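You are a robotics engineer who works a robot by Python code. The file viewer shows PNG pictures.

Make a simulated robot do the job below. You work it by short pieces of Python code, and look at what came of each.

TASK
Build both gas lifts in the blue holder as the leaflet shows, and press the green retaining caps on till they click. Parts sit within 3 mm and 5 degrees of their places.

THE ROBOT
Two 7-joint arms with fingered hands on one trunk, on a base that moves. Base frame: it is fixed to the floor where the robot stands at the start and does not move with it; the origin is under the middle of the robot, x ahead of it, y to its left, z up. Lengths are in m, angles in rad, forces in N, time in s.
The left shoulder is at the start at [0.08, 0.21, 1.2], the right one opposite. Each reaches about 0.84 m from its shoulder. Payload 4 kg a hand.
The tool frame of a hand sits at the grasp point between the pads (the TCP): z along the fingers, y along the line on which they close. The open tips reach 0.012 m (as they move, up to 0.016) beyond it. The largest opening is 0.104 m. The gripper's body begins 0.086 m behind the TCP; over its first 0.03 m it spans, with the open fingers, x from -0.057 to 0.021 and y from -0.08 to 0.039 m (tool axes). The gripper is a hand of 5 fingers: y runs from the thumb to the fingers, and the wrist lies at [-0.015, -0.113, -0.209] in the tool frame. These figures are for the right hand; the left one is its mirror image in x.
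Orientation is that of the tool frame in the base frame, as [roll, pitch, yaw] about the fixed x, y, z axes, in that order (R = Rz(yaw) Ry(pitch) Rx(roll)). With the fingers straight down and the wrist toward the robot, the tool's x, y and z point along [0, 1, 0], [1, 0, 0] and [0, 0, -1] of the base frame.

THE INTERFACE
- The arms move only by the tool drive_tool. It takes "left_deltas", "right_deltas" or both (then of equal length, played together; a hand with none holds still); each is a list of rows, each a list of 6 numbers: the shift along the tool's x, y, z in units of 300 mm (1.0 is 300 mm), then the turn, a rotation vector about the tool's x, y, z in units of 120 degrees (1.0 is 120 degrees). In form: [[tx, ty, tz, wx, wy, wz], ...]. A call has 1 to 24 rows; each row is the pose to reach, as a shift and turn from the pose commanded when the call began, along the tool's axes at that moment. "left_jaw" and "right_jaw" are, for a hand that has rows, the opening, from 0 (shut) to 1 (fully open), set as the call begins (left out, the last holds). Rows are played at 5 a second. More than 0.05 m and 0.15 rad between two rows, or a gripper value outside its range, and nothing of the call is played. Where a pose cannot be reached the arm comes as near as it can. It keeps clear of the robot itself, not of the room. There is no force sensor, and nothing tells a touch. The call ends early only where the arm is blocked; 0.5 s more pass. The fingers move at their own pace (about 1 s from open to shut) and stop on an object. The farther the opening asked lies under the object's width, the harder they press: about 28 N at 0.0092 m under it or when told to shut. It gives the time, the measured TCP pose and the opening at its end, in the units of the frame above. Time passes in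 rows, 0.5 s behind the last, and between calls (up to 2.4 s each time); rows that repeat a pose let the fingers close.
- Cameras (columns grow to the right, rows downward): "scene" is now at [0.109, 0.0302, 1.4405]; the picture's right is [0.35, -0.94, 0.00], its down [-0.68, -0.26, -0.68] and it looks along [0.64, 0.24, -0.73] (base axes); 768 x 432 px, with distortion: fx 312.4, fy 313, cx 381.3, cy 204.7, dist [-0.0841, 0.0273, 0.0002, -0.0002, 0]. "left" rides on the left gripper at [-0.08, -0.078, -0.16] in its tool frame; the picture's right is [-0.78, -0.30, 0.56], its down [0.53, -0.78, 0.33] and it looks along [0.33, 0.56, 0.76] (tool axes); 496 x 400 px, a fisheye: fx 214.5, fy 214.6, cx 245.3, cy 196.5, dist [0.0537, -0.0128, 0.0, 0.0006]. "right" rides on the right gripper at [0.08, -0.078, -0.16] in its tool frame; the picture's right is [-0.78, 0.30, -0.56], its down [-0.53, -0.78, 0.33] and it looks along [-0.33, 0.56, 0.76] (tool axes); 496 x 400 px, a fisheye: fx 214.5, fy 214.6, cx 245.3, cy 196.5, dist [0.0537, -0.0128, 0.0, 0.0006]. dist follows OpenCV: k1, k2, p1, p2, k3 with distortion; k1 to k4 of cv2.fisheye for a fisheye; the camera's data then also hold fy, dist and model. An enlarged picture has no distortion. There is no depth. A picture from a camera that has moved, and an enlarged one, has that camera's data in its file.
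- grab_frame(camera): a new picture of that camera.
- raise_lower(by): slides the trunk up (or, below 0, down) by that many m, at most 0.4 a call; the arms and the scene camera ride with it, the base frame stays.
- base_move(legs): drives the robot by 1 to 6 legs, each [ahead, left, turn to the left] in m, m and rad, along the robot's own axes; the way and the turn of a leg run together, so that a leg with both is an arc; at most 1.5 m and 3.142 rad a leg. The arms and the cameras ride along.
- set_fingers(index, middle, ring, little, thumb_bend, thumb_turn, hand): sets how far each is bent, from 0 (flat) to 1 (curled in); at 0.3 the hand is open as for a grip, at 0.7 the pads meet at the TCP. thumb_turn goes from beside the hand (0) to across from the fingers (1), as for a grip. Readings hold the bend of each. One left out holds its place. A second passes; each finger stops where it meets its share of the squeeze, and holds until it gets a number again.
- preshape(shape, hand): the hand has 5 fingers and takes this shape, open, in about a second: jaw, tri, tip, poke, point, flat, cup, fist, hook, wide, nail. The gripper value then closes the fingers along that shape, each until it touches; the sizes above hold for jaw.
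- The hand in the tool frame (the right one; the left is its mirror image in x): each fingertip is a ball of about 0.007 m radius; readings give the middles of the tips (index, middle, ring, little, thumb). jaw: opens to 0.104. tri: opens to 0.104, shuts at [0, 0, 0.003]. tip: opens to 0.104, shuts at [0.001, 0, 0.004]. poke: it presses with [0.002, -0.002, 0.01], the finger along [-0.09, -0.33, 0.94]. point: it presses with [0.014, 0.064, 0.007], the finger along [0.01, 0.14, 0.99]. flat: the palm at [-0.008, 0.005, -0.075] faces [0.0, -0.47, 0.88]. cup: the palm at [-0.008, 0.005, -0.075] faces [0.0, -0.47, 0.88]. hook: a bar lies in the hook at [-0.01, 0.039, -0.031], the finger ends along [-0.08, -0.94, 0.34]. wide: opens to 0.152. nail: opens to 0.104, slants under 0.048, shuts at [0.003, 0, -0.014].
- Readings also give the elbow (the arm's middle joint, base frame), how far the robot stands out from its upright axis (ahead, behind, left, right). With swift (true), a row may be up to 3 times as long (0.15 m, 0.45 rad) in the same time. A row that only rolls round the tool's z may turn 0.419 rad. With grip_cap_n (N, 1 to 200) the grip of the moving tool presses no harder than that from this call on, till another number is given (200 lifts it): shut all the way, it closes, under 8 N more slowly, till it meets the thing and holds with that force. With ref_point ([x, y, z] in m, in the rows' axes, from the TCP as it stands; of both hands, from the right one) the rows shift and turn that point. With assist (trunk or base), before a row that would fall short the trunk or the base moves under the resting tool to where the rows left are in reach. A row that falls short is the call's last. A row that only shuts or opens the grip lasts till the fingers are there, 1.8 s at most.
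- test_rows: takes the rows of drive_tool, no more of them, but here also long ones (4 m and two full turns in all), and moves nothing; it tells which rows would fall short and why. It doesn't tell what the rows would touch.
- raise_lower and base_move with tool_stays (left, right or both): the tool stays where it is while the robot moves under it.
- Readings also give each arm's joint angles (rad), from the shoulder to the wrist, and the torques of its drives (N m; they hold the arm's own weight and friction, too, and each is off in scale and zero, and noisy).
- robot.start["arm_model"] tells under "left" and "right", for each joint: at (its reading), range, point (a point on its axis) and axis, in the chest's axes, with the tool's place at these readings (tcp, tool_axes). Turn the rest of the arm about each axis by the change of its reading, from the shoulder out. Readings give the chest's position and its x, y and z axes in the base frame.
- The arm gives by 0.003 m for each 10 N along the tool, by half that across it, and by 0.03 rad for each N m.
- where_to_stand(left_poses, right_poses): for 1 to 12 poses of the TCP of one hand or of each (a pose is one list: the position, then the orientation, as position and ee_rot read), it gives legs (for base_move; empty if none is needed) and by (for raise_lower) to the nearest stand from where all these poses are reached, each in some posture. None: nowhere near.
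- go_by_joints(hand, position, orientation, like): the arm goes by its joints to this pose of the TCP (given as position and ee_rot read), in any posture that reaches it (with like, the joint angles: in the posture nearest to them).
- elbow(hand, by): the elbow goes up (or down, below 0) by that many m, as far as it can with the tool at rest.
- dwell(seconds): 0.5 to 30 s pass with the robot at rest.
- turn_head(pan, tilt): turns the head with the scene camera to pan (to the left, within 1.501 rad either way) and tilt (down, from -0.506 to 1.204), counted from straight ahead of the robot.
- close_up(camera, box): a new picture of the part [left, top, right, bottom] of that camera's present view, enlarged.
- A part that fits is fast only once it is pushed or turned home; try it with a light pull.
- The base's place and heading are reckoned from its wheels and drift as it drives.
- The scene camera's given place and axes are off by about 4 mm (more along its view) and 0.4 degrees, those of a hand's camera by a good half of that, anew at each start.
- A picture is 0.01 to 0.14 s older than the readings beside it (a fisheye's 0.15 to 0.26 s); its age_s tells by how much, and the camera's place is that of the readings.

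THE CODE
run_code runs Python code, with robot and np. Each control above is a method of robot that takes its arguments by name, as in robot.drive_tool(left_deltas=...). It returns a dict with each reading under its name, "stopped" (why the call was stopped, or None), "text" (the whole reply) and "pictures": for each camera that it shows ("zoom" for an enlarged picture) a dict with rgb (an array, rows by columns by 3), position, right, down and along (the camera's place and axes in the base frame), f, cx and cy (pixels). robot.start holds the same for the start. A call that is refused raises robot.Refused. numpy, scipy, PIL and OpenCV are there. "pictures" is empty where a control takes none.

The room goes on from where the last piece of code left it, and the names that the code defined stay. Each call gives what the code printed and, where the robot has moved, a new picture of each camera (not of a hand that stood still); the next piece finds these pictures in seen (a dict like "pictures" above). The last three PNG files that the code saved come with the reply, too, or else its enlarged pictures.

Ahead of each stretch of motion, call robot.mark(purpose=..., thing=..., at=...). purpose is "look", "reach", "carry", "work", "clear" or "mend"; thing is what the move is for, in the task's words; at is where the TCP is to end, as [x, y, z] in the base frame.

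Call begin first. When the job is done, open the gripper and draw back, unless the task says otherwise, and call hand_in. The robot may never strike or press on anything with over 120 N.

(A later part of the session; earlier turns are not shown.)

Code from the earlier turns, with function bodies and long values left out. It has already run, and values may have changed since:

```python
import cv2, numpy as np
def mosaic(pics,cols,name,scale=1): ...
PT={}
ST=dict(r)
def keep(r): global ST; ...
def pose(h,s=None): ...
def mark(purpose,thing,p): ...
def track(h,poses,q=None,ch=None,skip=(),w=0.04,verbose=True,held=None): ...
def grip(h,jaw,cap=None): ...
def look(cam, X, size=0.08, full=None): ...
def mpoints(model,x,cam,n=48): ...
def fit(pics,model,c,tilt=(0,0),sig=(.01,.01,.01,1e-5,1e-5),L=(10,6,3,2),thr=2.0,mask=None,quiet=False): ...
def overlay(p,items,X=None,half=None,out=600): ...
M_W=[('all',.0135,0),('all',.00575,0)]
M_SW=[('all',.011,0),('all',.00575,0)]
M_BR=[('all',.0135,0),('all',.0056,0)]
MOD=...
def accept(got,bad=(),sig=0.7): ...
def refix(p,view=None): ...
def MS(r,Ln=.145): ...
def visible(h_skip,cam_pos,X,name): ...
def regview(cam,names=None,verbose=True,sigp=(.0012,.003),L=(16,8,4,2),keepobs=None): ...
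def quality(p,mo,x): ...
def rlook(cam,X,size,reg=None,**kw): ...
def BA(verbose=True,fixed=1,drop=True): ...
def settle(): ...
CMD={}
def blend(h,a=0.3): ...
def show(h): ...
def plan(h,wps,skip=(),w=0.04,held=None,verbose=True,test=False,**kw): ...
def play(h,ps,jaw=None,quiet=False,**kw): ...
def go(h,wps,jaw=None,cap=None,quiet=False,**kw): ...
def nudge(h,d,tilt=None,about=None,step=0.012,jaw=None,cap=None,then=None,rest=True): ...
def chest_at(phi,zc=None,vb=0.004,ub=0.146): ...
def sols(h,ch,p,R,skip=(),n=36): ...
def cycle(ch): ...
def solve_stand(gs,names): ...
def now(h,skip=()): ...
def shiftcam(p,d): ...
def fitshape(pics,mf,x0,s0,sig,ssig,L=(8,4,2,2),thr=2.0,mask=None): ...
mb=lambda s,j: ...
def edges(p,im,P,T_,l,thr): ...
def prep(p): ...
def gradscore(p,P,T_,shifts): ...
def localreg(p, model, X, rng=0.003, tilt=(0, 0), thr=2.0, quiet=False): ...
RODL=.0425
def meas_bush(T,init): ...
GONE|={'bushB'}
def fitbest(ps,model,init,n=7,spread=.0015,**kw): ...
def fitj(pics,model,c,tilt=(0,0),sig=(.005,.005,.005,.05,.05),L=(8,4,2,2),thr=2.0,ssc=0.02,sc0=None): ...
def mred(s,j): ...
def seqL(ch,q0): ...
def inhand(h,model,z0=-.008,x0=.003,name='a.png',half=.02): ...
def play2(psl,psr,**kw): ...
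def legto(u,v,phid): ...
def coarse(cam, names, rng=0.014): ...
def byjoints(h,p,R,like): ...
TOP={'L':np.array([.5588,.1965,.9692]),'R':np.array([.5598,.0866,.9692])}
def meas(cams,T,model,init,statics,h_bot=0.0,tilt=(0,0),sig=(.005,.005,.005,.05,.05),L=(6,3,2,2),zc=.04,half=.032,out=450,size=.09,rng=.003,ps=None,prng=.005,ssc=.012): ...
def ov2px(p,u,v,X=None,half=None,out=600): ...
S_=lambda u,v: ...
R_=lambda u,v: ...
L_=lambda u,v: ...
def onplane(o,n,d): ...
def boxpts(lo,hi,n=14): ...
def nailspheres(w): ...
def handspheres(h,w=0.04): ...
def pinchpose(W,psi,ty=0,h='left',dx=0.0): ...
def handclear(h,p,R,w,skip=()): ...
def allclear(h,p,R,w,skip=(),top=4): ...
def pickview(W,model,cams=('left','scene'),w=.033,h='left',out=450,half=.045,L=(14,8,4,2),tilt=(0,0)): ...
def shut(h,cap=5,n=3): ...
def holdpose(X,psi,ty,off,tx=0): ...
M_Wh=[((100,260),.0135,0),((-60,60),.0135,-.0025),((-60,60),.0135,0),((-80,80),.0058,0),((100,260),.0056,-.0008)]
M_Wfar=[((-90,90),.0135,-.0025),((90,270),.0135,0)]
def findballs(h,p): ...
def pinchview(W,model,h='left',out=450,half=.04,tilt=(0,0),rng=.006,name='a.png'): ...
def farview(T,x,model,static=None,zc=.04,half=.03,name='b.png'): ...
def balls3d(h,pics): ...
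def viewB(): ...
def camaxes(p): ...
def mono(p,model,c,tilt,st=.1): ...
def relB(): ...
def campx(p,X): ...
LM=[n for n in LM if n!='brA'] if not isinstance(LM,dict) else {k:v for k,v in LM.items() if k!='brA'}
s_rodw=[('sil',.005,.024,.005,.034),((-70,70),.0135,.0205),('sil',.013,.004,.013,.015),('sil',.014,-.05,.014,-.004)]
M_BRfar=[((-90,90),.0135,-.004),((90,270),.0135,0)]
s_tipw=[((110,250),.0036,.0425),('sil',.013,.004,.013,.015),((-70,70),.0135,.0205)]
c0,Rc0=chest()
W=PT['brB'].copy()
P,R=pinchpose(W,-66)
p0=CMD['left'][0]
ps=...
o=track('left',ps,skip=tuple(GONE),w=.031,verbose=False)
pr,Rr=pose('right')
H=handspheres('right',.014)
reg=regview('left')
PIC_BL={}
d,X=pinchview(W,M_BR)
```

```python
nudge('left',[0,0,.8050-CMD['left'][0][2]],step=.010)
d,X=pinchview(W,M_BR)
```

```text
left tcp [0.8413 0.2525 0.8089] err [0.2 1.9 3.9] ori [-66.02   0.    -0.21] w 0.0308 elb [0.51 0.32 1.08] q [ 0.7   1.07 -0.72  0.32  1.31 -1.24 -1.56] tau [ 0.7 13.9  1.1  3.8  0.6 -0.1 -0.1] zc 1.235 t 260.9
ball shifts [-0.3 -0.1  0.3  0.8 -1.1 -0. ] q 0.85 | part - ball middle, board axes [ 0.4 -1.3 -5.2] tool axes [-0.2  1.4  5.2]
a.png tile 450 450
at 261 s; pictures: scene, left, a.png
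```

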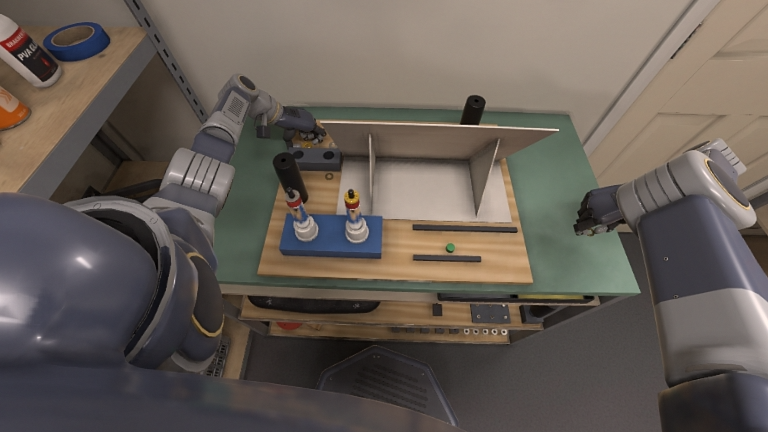

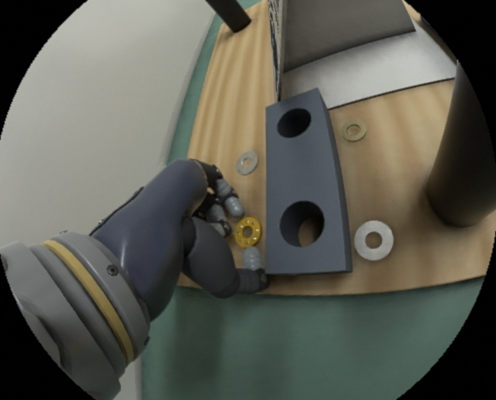

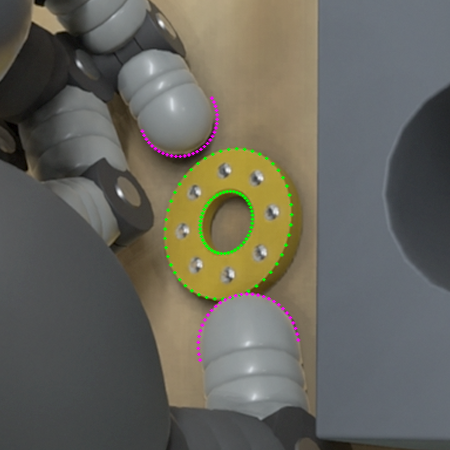

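```python
p0,R0=CMD['left'];p1=p0+R0@[0,.0008,.0005]
play('left',[(p1,R0)]*3,jaw=0.0,grip_cap_n=5)
print(np.array(ST['left_fingertips'])[[0,4]].ravel())
if 0.014<ST['left_grip_width']<0.028:
    mark('carry','yellow bearing',p1+[0,0,.040])
    go('left',[(p1+[0,0,.040],None)],step=.008)
    settle();show('left')
    M_BRh=[((100,260),.0132,0),((-60,60),.0132,-.004),((-60,60),.0132,0),('all',.0056,0)]
    x,p=inhand('left',M_BRh,z0=-.010,x0=.002)
```

```text
left tcp [0.8414 0.2526 0.8087] err [-0.   2.7  4.2] ori [-66.02   0.11  -0.09] w 0.0207 elb [0.51 0.32 1.08] q [ 0.7   1.07 -0.72  0.31  1.31 -1.23 -1.56] tau [ 0.2 13.9  1.1  3.2  0.6 -0.  -0. ] zc 1.235 t 262.5
[-0.003   0.0168 -0.0141 -0.0023 -0.0187 -0.0148]
left tcp [0.8418 0.2516 0.8435] err [ 0.4  1.7 -1. ] ori [-66.02   0.11  -0.09] w 0.0201 elb [0.51 0.33 1.08] q [ 0.75  1.07 -0.73  0.48  1.28 -1.31 -1.43] tau [ 1.  15.2  1.7  4.6  0.8  0.1 -0. ] zc 1.235 t 264.2
left tcp [0.8426 0.2513 0.8453] err [1.1 1.4 0.8] ori [-66.02  -0.    -0.09] w 0.0201 elb [0.51 0.33 1.08] q [ 0.75  1.07 -0.73  0.48  1.28 -1.31 -1.43] tau [ 0.1 16.   2.   4.   1.  -0.  -0. ] zc 1.235 t 264.7
in tool [-2.6 -0.9 -8.9] axis in tool [ 0.002 -0.046 -0.999] score [2.2] w 0.0201
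a.png tile 400 400
at 265 s; pictures: scene, left, a.png
```

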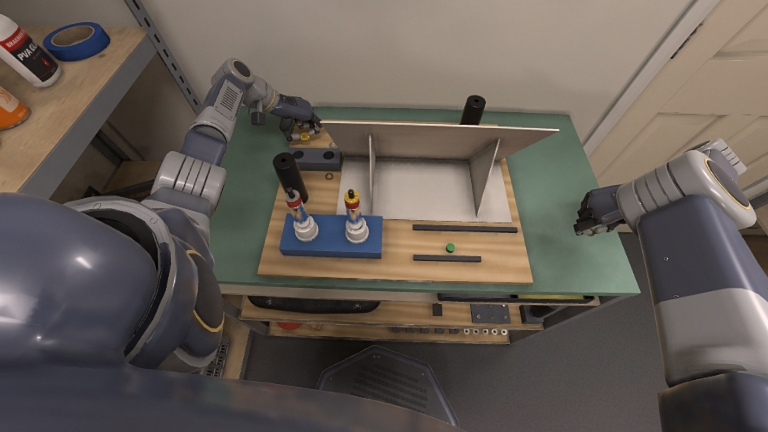

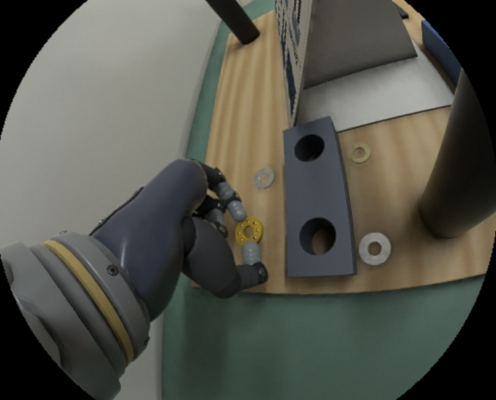

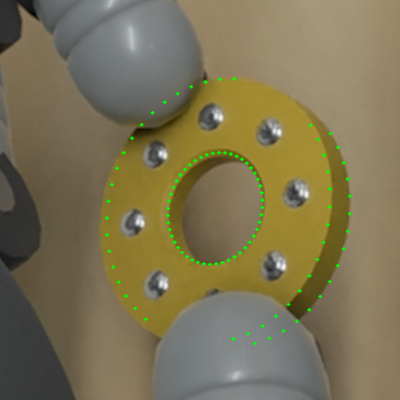

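```python
LM.remove('brB')
T=TOP['L'];offB=np.array([-.0026,-.0009,-.0089])
P,R=holdpose(T+[0,0,RODL+.004+.010],-66,0,offB);print(P)
p0=CMD['left'][0]
ps=plan('left',[(p0+[-.005,.005,.09],None),(np.array([.76,.27,1.02]),R),(np.array([.62,.235,1.055]),R),(P+[0,0,.025],R),(P,R)],w=.02,held=[[*offB,.0135]],test=True)
o=track('left',ps,skip=tuple(GONE),w=.02,verbose=False);print([('%.3f'%k[2][0],k[2][1]) for k in o])
mark('carry','yellow bearing',P)
play('left',ps);settle();show('left')
tp,tR=pose('left')
xw,bot,ps=meas(['left','scene'],T,M_BRh,tp+tR@offB,[s_rodw,s_rodw],.004,sig=(.005,.005,.005,.15,.15),prng=.004)
pf=farview(T,xw,M_BRfar)
```

```text
[0.5615 0.1967 1.0168]
rows 13 maxerr 0.0001 arm 0.081 liftL hand 0.010 liftL held 0.000 liftL end q [ 1.4   0.67 -0.85  2.09  1.31 -1.93 -0.59] elbow [0.349 0.366 0.993]
every row is in reach
[('0.033', 'stand'), ('0.068', 'stand'), ('0.101', 'stand'), ('0.101', 'tubeA'), ('0.093', 'tubeA'), ('0.087', 'tubeA'), ('0.080', 'screen'), ('0.057', 'screen'), ('0.042', 'screen'), ('0.041', 'screen'), ('0.038', 'liftL'), ('0.021', 'liftL'), ('0.010', 'liftL')]
left tcp [0.5627 0.1981 1.0195] err [1.1 1.3 2.7] ori [-66.02  -0.    -0.09] w 0.02 elb [0.33 0.41 1.02] q [ 1.56  0.82 -1.05  2.1   1.43 -1.77 -0.55] tau [ 0.6  6.9  2.3  1.   0.4  0.8 -0. ] zc 1.234 t 268.4
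left tcp [0.5628 0.198  1.019 ] err [1.3 1.3 2.2] ori [-66.02  -0.    -0.09] w 0.02 elb [0.33 0.41 1.02] q [ 1.56  0.82 -1.05  2.1   1.43 -1.76 -0.56] tau [ 0.5  7.6  2.5  1.3  0.6  0.7 -0. ] zc 1.234 t 268.9
local left [-1.7 -0.9 -0.6] q 0.69
local scene [-1.2 -0.2 -0.9] q 0.83
ray gap [0.3 0.3] fit [0.5591 0.1982 1.0287] tilt [-4.  -1.4] scale [ 0.005 -0.03 ] score [2.19 2.82] | bottom - rod tip (mm) [ 0.55  1.78 12.97]
a.png tile 450 450
local right [-1.3  0.1  0. ] q 0.55
b.png tile 400 400
at 269 s; pictures: scene, left, a.png, b.png
```

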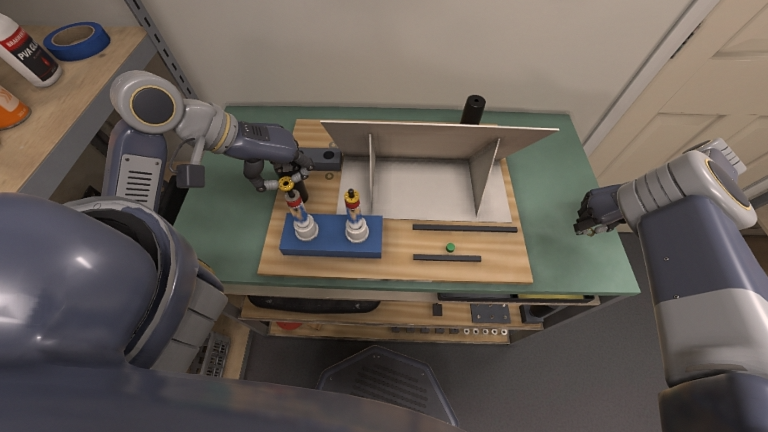

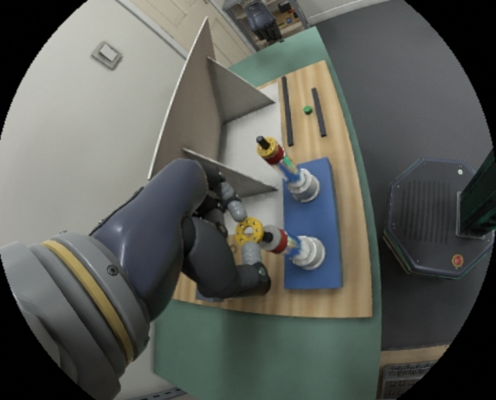

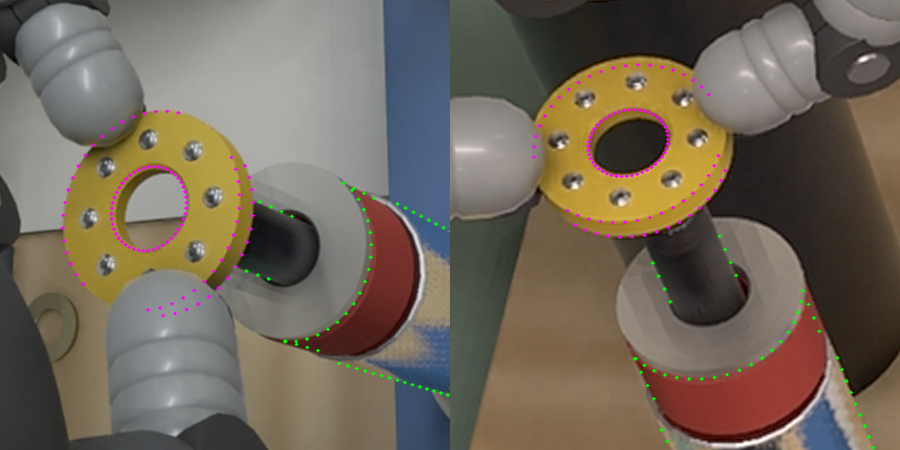

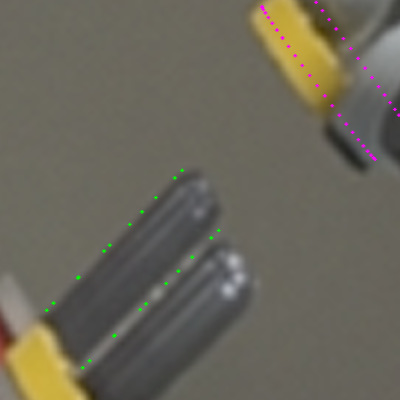

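```python
nudge('left',[-.0003,-.0016,-.009])
xw,bot,ps=meas(['left','scene'],T,M_BRh,xw[:3]+[-.0003,-.0016,-.010],[s_rodw,s_rodw],.004,sig=(.005,.005,.005,.15,.15),prng=.003)
pf=farview(T,xw,M_BRfar)
```

```text
left tcp [0.5619 0.1966 1.008 ] err [0.6 1.5 0.2] ori [-66.02  -0.    -0.09] w 0.02 elb [0.33 0.4  1.01] q [ 1.57  0.78 -1.08  2.1   1.4  -1.76 -0.58] tau [ 0.6  6.8  2.5  1.6  0.6  0.7 -0. ] zc 1.234 t 270.0
local left [-0.4  0.9 -0.4] q 0.48
local scene [-1.2 -0.2 -0.8] q 0.78
ray gap [0.17 0.17] fit [0.5587 0.1964 1.0192] tilt [-4.2 -1.5] scale [ 0.007 -0.021] score [2.32 2.96] | bottom - rod tip (mm) [0.2  0.03 3.47]
a.png tile 450 450
local right [-1.   0.1  0. ] q 0.58
b.png tile 400 400
at 270 s; pictures: scene, left, a.png, b.png
```

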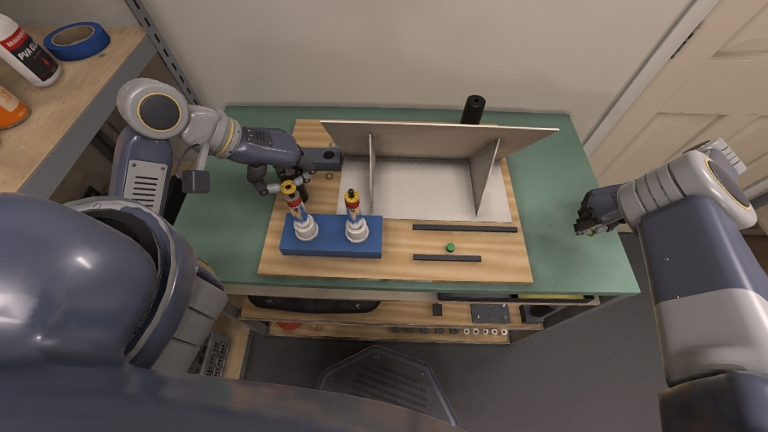

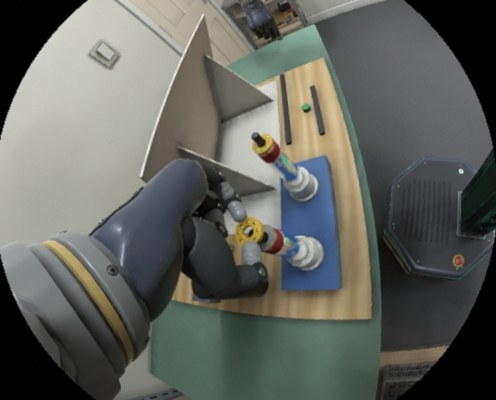

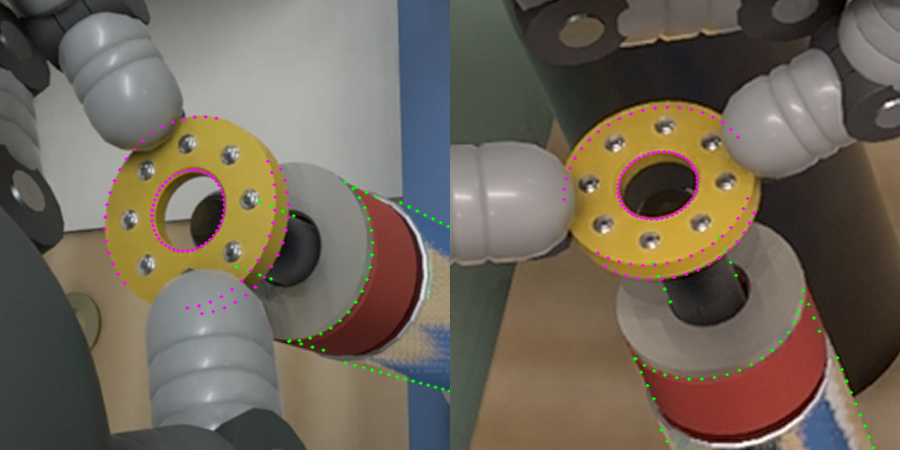

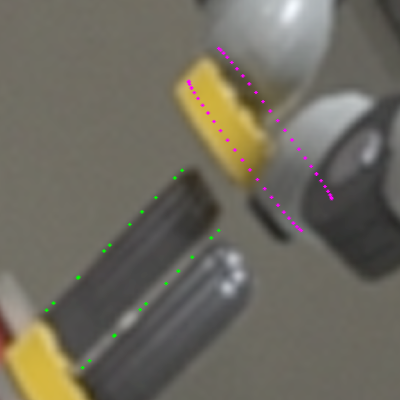

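```python
nudge('left',[0,0,-.012],step=.004)
xw,bot,ps=meas(['left','scene'],T,M_BRh,xw[:3]+[0,0,-.012],[s_tipw,s_tipw],.004,sig=(.005,.005,.005,.15,.15),prng=.003)
pf=farview(T,xw,M_BRfar)
```

```text
left tcp [0.5619 0.1977 0.9954] err [ 0.7  2.5 -0.4] ori [-66.02  -0.    -0.09] w 0.02 elb [0.32 0.4  1.01] q [ 1.6   0.74 -1.11  2.1   1.36 -1.75 -0.62] tau [0.7 7.1 2.8 2.  0.6 0.6 0. ] zc 1.234 t 271.7
local left [ 0.2  0.9 -0.1] q 0.55
local scene [-0.4  0.2 -0.2] q 0.59
ray gap [0.01 0.01] fit [0.5582 0.1968 1.0061] tilt [-4.7 -1.4] scale [0.008 0.011] score [2.24 2.84] | bottom - rod tip (mm) [-0.22  0.4  -9.62]
a.png tile 450 450
local right [-0.2  0.   0. ] q 0.50
b.png tile 400 400
at 272 s; pictures: scene, left, a.png, b.png
```

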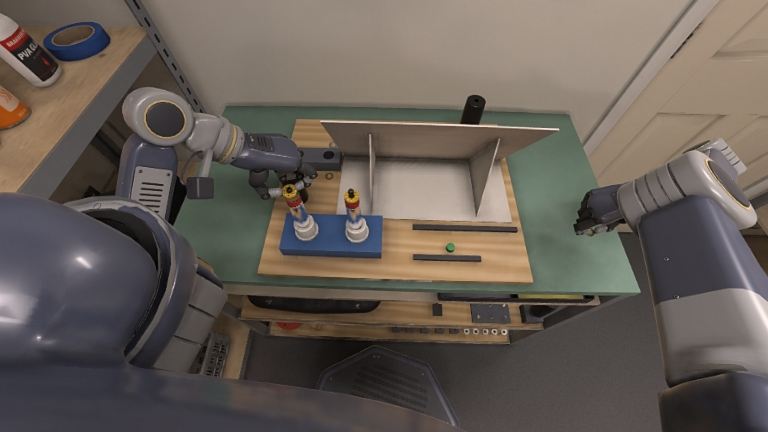

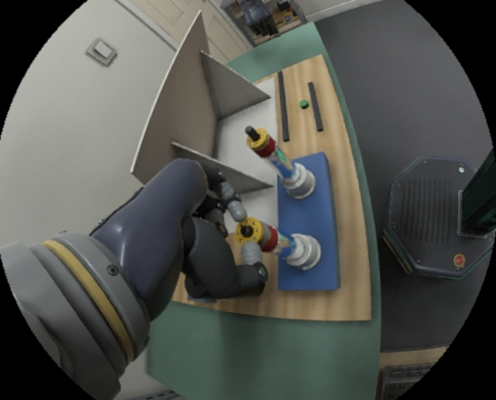

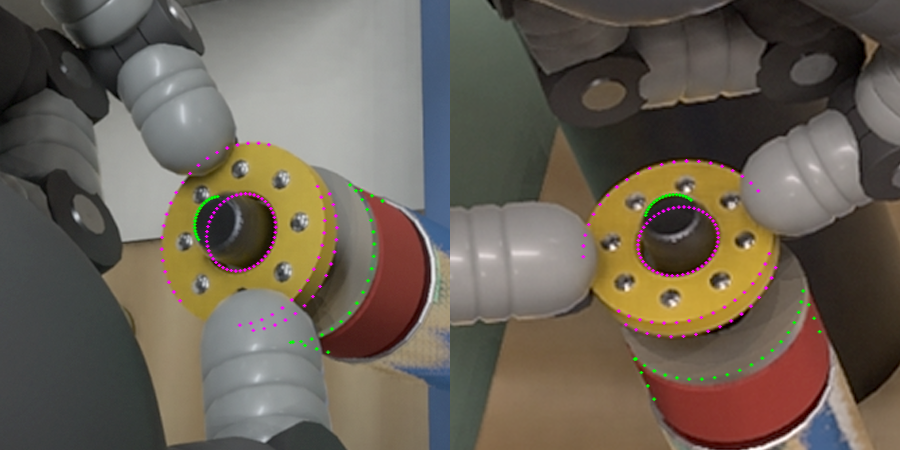

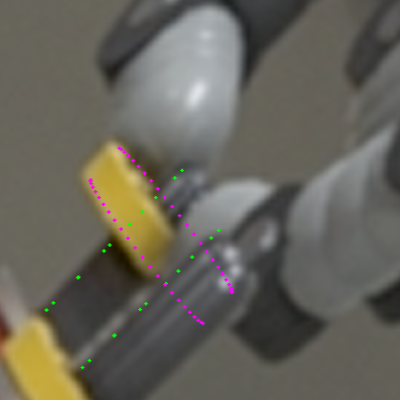

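```python
nudge('left',[0,0,-.005],step=.006,rest=False)
mark('clear','yellow bearing',CMD['left'][0])
grip('left',0.31)
mosaic([overlay(look('scene',T+[0,0,.03],.09),[],T+[0,0,.03],.035,out=450),overlay(look('right',T+[0,0,.03],.09),[],T+[0,0,.03],.035,out=450)],2,'a.png')
W=PT['wC'].copy();P,R=pinchpose(W,-67)
p0=CMD['left'][0]
ps=plan('left',[(p0*[1,1,0]+[0,0,1.052],None),(np.array([.63,.245,1.055]),R),(np.array([.77,.26,1.02]),R),(P+[.002,.015,.11],R),(P+[0,0,.06],R),(P+[0,0,.024],R)],w=.031,test=True)
o=track('left',ps,skip=tuple(GONE),w=.031,verbose=False);print([('%.3f'%k[2][0],k[2][1],'%.3f'%k[1][0],k[1][1]) for k in o])
```

```text
left tcp [0.5625 0.1974 0.9906] err [ 1.3  2.2 -0.2] ori [-66.02   0.11  -0.09] w 0.02 elb [0.31 0.4  1.01] q [ 1.61  0.72 -1.13  2.09  1.34 -1.75 -0.64] tau [ 0.9  6.4  2.5  1.8  0.5  0.7 -0. ] zc 1.234 t 272.3
left tcp [0.5626 0.1972 0.9906] err [ 1.4  2.1 -0.2] ori [-66.02  -0.    -0.09] w 0.0317 elb [0.31 0.4  1.01] q [ 1.61  0.72 -1.13  2.09  1.34 -1.75 -0.64] tau [0.3 6.6 2.5 2.3 0.6 0.7 0. ] zc 1.234 t 273.6
[[-0.0026, 0.0225, -0.0126], [0.0079, -0.0036, -0.0481], [0.0252, -0.0075, -0.0573], [0.0361, -0.0091, -0.0645], [-0.0024, -0.025, -0.0151]]
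a.png tile 450 450
rows 15 maxerr 0.0001 arm 0.057 tubeA hand 0.004 liftL held 9.000 None end q [ 0.67  1.07 -0.94  0.49  1.44 -1.18 -1.34] elbow [0.519 0.31  1.08 ]
every row is in reach
[('0.004', 'liftL', '0.148', 'shelf'), ('0.037', 'liftL', '0.131', 'shelf'), ('0.045', 'screen', '0.123', 'shelf'), ('0.040', 'screen', '0.119', 'shelf'), ('0.047', 'screen', '0.120', 'shelf'), ('0.063', 'screen', '0.125', 'shelf'), ('0.084', 'tubeA', '0.132', 'shelf'), ('0.092', 'tubeA', '0.143', 'shelf'), ('0.092', 'tubeA', '0.153', 'liftL'), ('0.096', 'tubeA', '0.133', 'liftL'), ('0.094', 'screen', '0.112', 'liftL'), ('0.075', 'stand', '0.092', 'liftL'), ('0.041', 'stand', '0.076', 'liftL'), ('0.020', 'stand', '0.065', 'tubeA'), ('0.014', 'stand', '0.057', 'tubeA')]
at 274 s; pictures: scene, left, a.png
```

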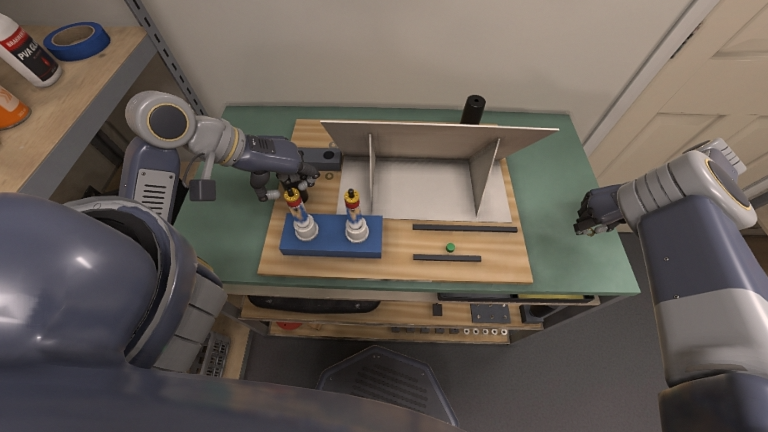

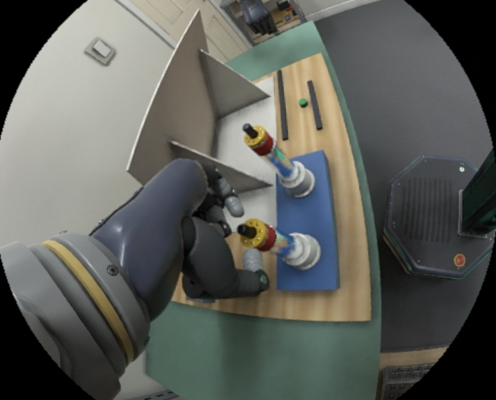

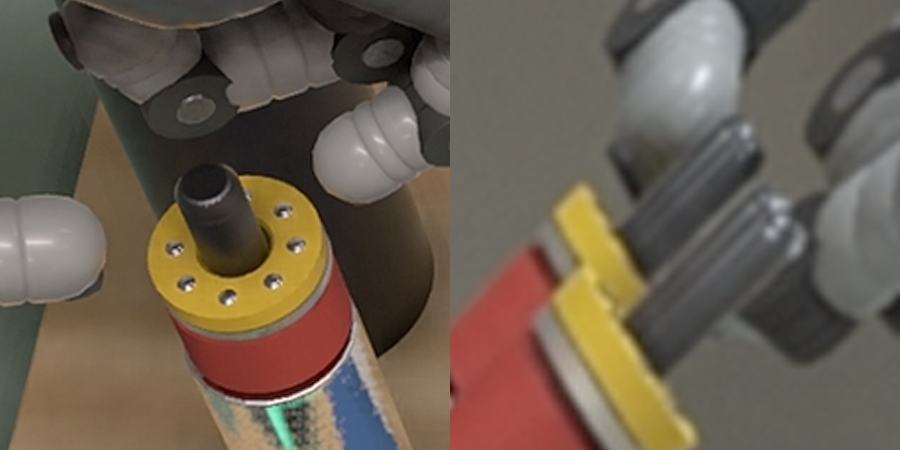

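```python
mark('reach','grey washer',P)
play('left',ps,jaw=.30);settle();show('left');now('left')
d,X=pinchview(W,M_W)
```

```text
left tcp [0.8474 0.1795 0.8317] err [ 0.7 -1.  -0.6] ori [-66.88   0.    -0.15] w 0.0315 elb [0.51 0.32 1.08] q [ 0.69  1.06 -0.95  0.54  1.43 -1.18 -1.31] tau [ 0.2 15.7  2.1  3.9  0.8  0.3  0. ] zc 1.234 t 277.7
left tcp [0.8474 0.1795 0.8317] err [ 0.7 -1.  -0.6] ori [-66.88   0.    -0.15] w 0.0315 elb [0.51 0.32 1.08] q [ 0.69  1.06 -0.95  0.54  1.43 -1.18 -1.31] tau [ 0.7 15.4  2.5  3.9  0.9  0.2 -0.1] zc 1.234 t 278.2
arm clearance now 0.057 tubeA
ball shifts [ 0.9 -0.9  0.2  0.6 -2.6  0.7] q 0.67 | part - ball middle, board axes [  0.4  -0.8 -29.1] tool axes [ 0.1  0.8 29.1]
a.png tile 450 450
at 278 s; pictures: scene, left, a.png
```

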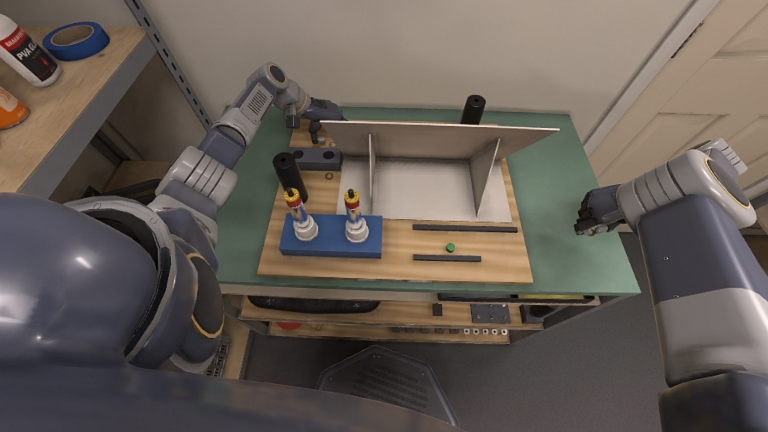

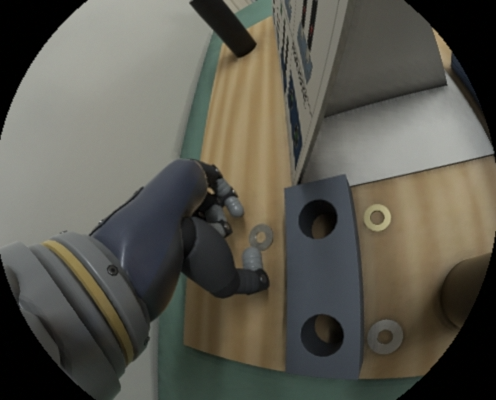

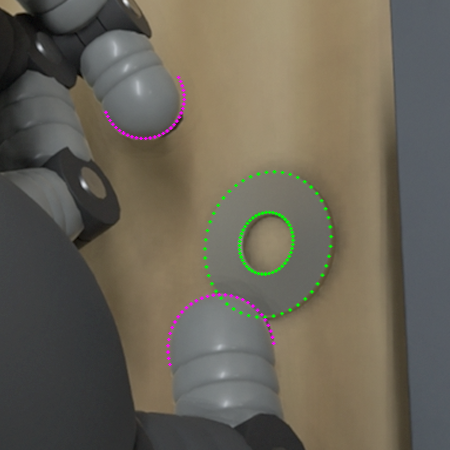

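```python
R=CMD['left'][1]
nudge('left',R@[-.0005,.0012,0]+[0,0,.8042-CMD['left'][0][2]],step=.010)
d,X=pinchview(W,M_W)
```

```text
left tcp [0.8477 0.1795 0.8082] err [1.  0.3 4. ] ori [-66.82   0.11  -0.21] w 0.0322 elb [0.52 0.3  1.07] q [ 0.64  1.05 -0.92  0.43  1.45 -1.14 -1.4 ] tau [ 0.1 13.2  1.3  2.7  0.4  0.2 -0.2] zc 1.235 t 280.0
ball shifts [-0.2 -0.1  0.2  0.4 -1.3  0.3] q 0.74 | part - ball middle, board axes [-0.2 -1.5 -6.6] tool axes [-0.8  1.2  6.6]
a.png tile 450 450
at 280 s; pictures: scene, left, a.png
```

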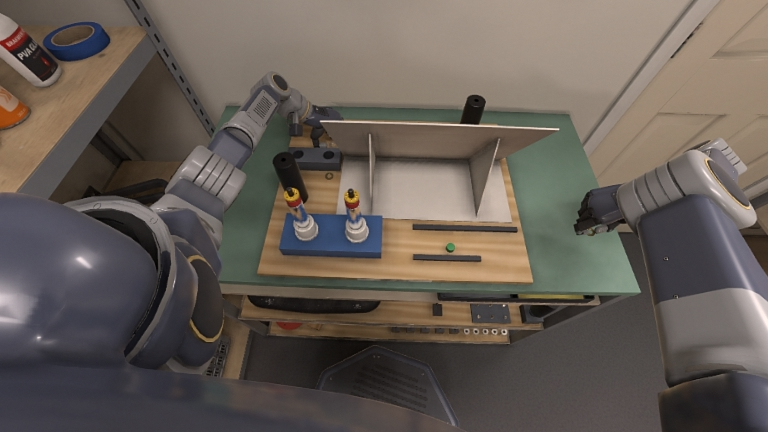

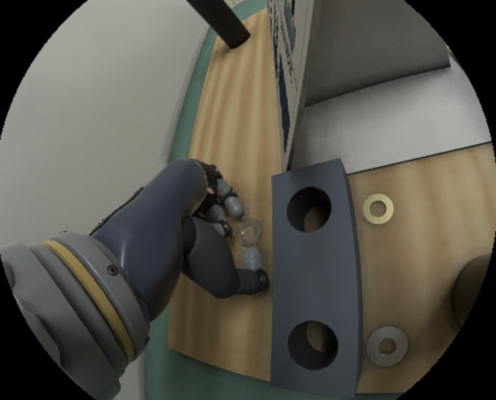

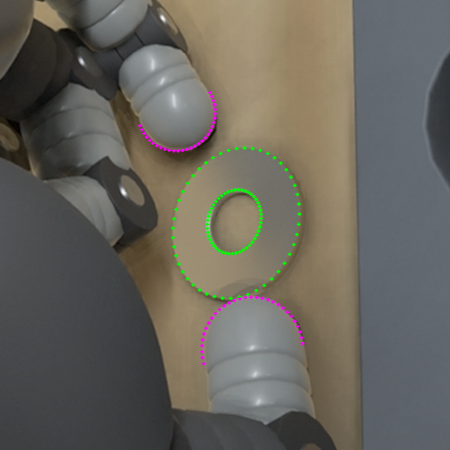

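```python
p0,R0=CMD['left'];p1=p0+R0@[-.0013,.0008,0]
play('left',[(p1,R0)]*3,jaw=0.0,grip_cap_n=5)
print(np.array(ST['left_fingertips'])[[0,4]].ravel())
if 0.014<ST['left_grip_width']<0.028:
    mark('carry','grey washer',p1+[0,0,.040])
    go('left',[(p1+[0,0,.040],None)],step=.008)
    settle();show('left')
    x,p=inhand('left',M_Wh,z0=-.008,x0=.002)
```

```text
left tcp [0.8475 0.1767 0.8068] err [ 1.7 -1.3  2.6] ori [-66.82   0.11  -0.32] w 0.0217 elb [0.52 0.3  1.07] q [ 0.64  1.04 -0.92  0.44  1.45 -1.14 -1.39] tau [ 1.8 13.   0.6  2.4  0.2 -0.1 -0.1] zc 1.234 t 281.1
[-0.0026  0.0168 -0.0134 -0.002  -0.0189 -0.0155]
left tcp [0.8474 0.1771 0.8451] err [ 1.6 -0.9  0.9] ori [-66.94  -0.17   0.03] w 0.019 elb [0.51 0.32 1.08] q [ 0.7   1.06 -0.93  0.59  1.4  -1.2  -1.27] tau [ 0.2 15.7  2.6  3.4  0.9  0.3 -0. ] zc 1.234 t 282.9
left tcp [0.8474 0.1771 0.8449] err [ 1.6 -0.9  0.7] ori [-66.94  -0.17   0.03] w 0.019 elb [0.51 0.32 1.08] q [ 0.7   1.06 -0.93  0.59  1.4  -1.2  -1.27] tau [ 0.2 15.2  2.2  4.   0.9  0.3 -0.1] zc 1.234 t 283.4
in tool [-1.6 -2.7 -5.4] axis in tool [-0.05   0.026 -0.998] score [2.02] w 0.019
a.png tile 400 400
at 283 s; pictures: scene, left, a.png
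```

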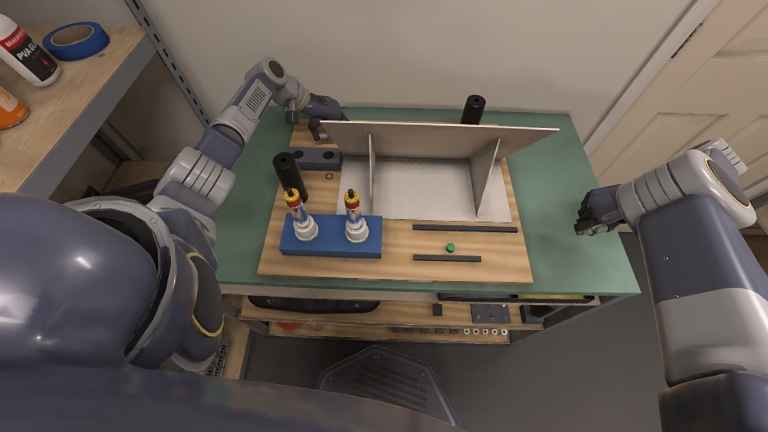

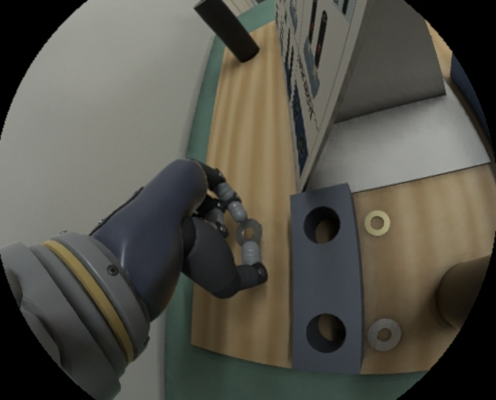

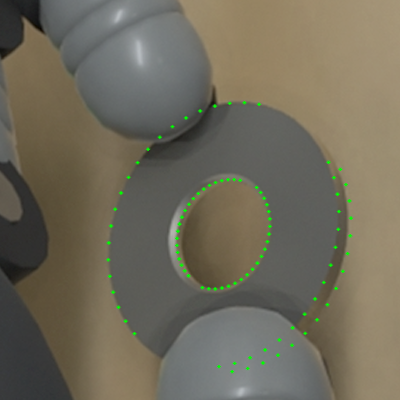

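```python
LM.remove('wC')
T=TOP['R'];off=np.array([-.002,-.0015,-.007])
P,R=holdpose(T+[0,0,RODL+.0025+.010],-68,0,off);print(P)
p0=CMD['left'][0]
ps=plan('left',[(p0+[0,.01,.07],None),(np.array([.77,.26,1.02]),R),(np.array([.62,.245,1.06]),R),(np.array([.565,.16,1.065]),R),(P+[0,0,.03],R),(P,R)],w=.02,held=[[*off,.0135]],test=True)
o=track('left',ps,skip=tuple(GONE),w=.02,verbose=False,held=[[*off,.0135]]);print([('%.3f'%k[2][0],k[2][1],'%.3f'%k[3][0]) for k in o])
if min(k[2][0] for k in o[2:-2])>.015 and min(k[1][0] for k in o)>.03 and max(k[0] for k in o)<.002:
    mark('carry','grey washer',P)
    play('left',ps);settle();show('left')
    tp,tR=pose('left')
    s_rodb=[('sil',.005,.028,.005,.036),((-70,70),.0132,.0245),('sil',.013,.004,.013,.015),('sil',.014,-.05,.014,-.004)]
    xw,bot,ps=meas(['left','scene'],T,M_Wh,tp+tR@off,[s_rodb,s_rodb],.0025,sig=(.005,.005,.005,.15,.15),prng=.004)
    pf=farview(T,xw,M_Wfar)
```

```text
[0.5622 0.086  1.0172]
rows 17 maxerr 0.0001 arm 0.072 liftL hand 0.010 liftR held -0.001 liftR end q [ 1.2   0.86 -1.14  2.16  1.25 -1.62 -0.22] elbow [0.406 0.387 1.032]
every row is in reach
[('0.035', 'stand', '0.033'), ('0.067', 'stand', '0.059'), ('0.087', 'screen', '0.081'), ('0.092', 'screen', '0.091'), ('0.091', 'tubeA', '0.093'), ('0.093', 'tubeA', '0.086'), ('0.088', 'tubeA', '0.078'), ('0.074', 'screen', '0.072'), ('0.056', 'screen', '0.080'), ('0.049', 'screen', '0.077'), ('0.044', 'screen', '0.056'), ('0.045', 'screen', '0.045'), ('0.047', 'screen', '0.047'), ('0.046', 'screen', '0.047'), ('0.042', 'liftR', '0.030'), ('0.021', 'liftR', '0.010'), ('0.010', 'liftR', '-0.001')]
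left tcp [0.5631 0.0866 1.019 ] err [0.9 0.7 1.8] ori [-68.25   0.11  -0.26] w 0.0195 elb [0.41 0.41 1.05] q [ 1.25  0.94 -1.2   2.17  1.3  -1.54 -0.2 ] tau [-0.   7.4  2.9  1.2  0.2  0.9  0. ] zc 1.233 t 287.9
left tcp [0.5631 0.0863 1.0188] err [0.9 0.4 1.6] ori [-68.25   0.11  -0.26] w 0.0195 elb [0.41 0.41 1.05] q [ 1.25  0.94 -1.21  2.17  1.3  -1.54 -0.2 ] tau [ 0.2  7.8  3.3  1.2  0.3  0.8 -0.1] zc 1.233 t 288.4
local left [-1.1  2.1 -1. ] q 0.56
local scene [0.1 0.1 0.1] q 0.72
ray gap [1.42 1.42] fit [0.5551 0.0863 1.0324] tilt [-3.8  1. ] scale [-0.138 -0.03 ] score [0.56 2.4 ] | bottom - rod tip (mm) [-4.56 -0.34 18.21]
a.png tile 450 450
local right [-1.3  0.1  0. ] q 0.82
b.png tile 400 400
at 288 s; pictures: scene, left, a.png, b.png
```

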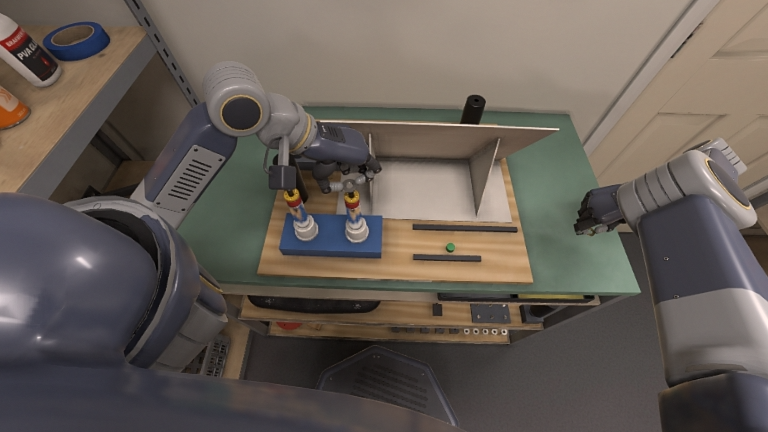

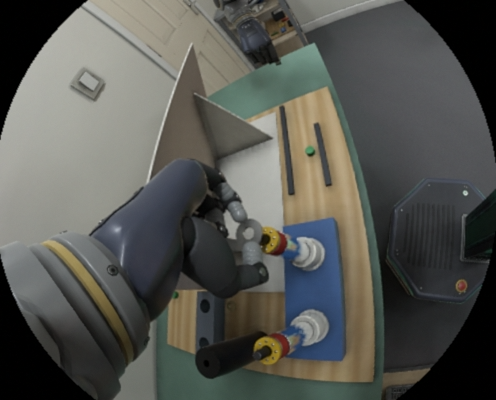

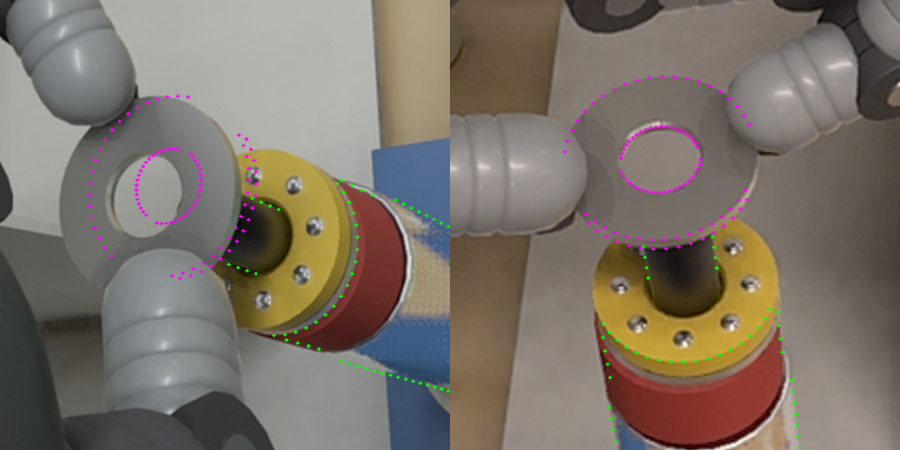

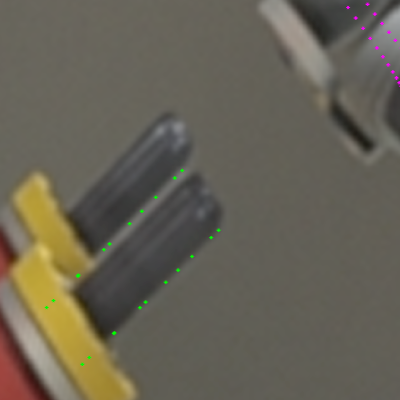

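```python
s_rodb=[('sil',.005,.028,.005,.034),((-80,80),.0132,.025),((-70,70),.0134,.0205),((-70,70),.0056,.025),('sil',.013,.004,.013,.015),((-60,60),.0139,0)]
xw,bot,ps=meas(['left','scene'],T,M_Wh,tp+tR@off,[s_rodb,s_rodb],.0025,sig=(.005,.005,.005,.15,.15),prng=.0025)
s_farb=[('sil',.005,.028,.005,.040),('near',.0132,.025),('near',.0132,.0205),('near',.0132,.018),('near',.0036,.0425),('sil',.013,.004,.013,.015)]
pf=farview(T,xw,M_Wfar,static=s_farb,zc=.045)
```

```text
local left [1.  1.1 0.2] q 0.60
local scene [-0. -0. -0.] q 0.61
ray gap [0.06 0.06] fit [0.559  0.0872 1.0272] tilt [-4.5  0.4] scale [-0.019 -0.023] score [2.51 2.39] | bottom - rod tip (mm) [-0.6   0.59 12.98]
a.png tile 450 450
local right [-1.4  0.1 -0.8] q 0.72
b.png tile 400 400
at 288 s; pictures: a.png, b.png
```

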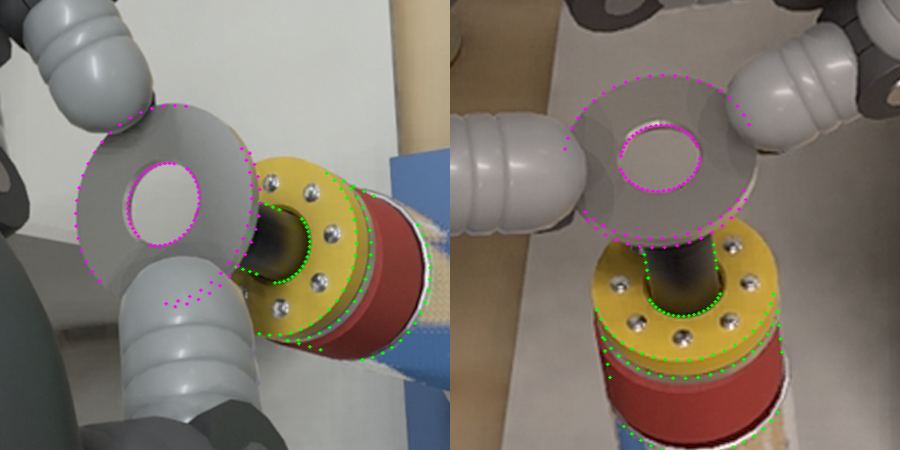

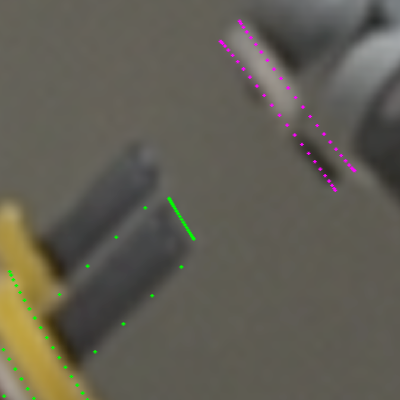

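```python
nudge('left',[.0005,-.0006,-.0085])
xw,bot,ps=meas(['left','scene'],T,M_Wh,xw[:3]+[.0005,-.0006,-.0095],[s_rodb,s_rodb],.0025,tilt=xw[3:5],sig=(.005,.005,.005,.15,.15),prng=.0025)
pf=farview(T,xw,M_Wfar,static=s_farb,zc=.045)
e=bot-T-[0,0,RODL]
if np.linalg.norm(e[:2])<.0009:
    nudge('left',[-e[0]*.7,-e[1]*.7,-.002],then=[0,0,-e[2]-.006],step=.004)
    s_tipb=[((110,250),.0036,.0425),('sil',.013,.004,.013,.015),((-70,70),.0134,.0205),((-60,60),.0139,0)]
    xw,bot,ps=meas(['left','scene'],T,M_Wh,xw[:3]+[-e[0],-e[1],-e[2]-.008],[s_tipb,s_tipb],.0025,tilt=xw[3:5],sig=(.005,.005,.005,.15,.15),prng=.0025)
    pf=farview(T,xw,M_Wfar,static=s_farb,zc=.04)
```

```text
left tcp [0.5628 0.0865 1.0097] err [0.  1.2 1. ] ori [-68.14   0.17  -0.32] w 0.0195 elb [0.4  0.4  1.04] q [ 1.27  0.91 -1.24  2.17  1.27 -1.53 -0.22] tau [ 0.2  7.7  3.   1.6  0.3  0.8 -0. ] zc 1.233 t 289.5
local left [ 0.2  0.8 -0.1] q 0.51
local scene [-0. -0. -0.] q 0.45
ray gap [0.17 0.17] fit [0.5589 0.0869 1.0178] tilt [-4.   0.7] scale [-0.024 -0.02 ] score [2.54 2.46] | bottom - rod tip (mm) [-0.72  0.25  3.58]
a.png tile 450 450
local right [-1.5  0.1 -0.8] q 0.67
b.png tile 400 400
left tcp [0.5635 0.0878 0.9989] err [0.3 2.6 1.8] ori [-68.14   0.17  -0.32] w 0.0195 elb [0.39 0.41 1.04] q [ 1.3   0.89 -1.29  2.16  1.24 -1.5  -0.25] tau [ 0.   6.9  3.2  1.7  0.3  0.8 -0. ] zc 1.233 t 291.4
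local left [0.5 0.4 0.1] q 0.43
local scene [-0.   0.9  0.1] q 0.45
ray gap [0.04 0.04] fit [0.5598 0.0874 1.0061] tilt [-2.4  1.5] scale [-0.008 -0.005] score [2.07 2.36] | bottom - rod tip (mm) [ 0.1   0.69 -8.1 ]
a.png tile 450 450
local right [-0.8  0.  -0.7] q 0.62
b.png tile 400 400
at 291 s; pictures: scene, left, a.png, b.png
```

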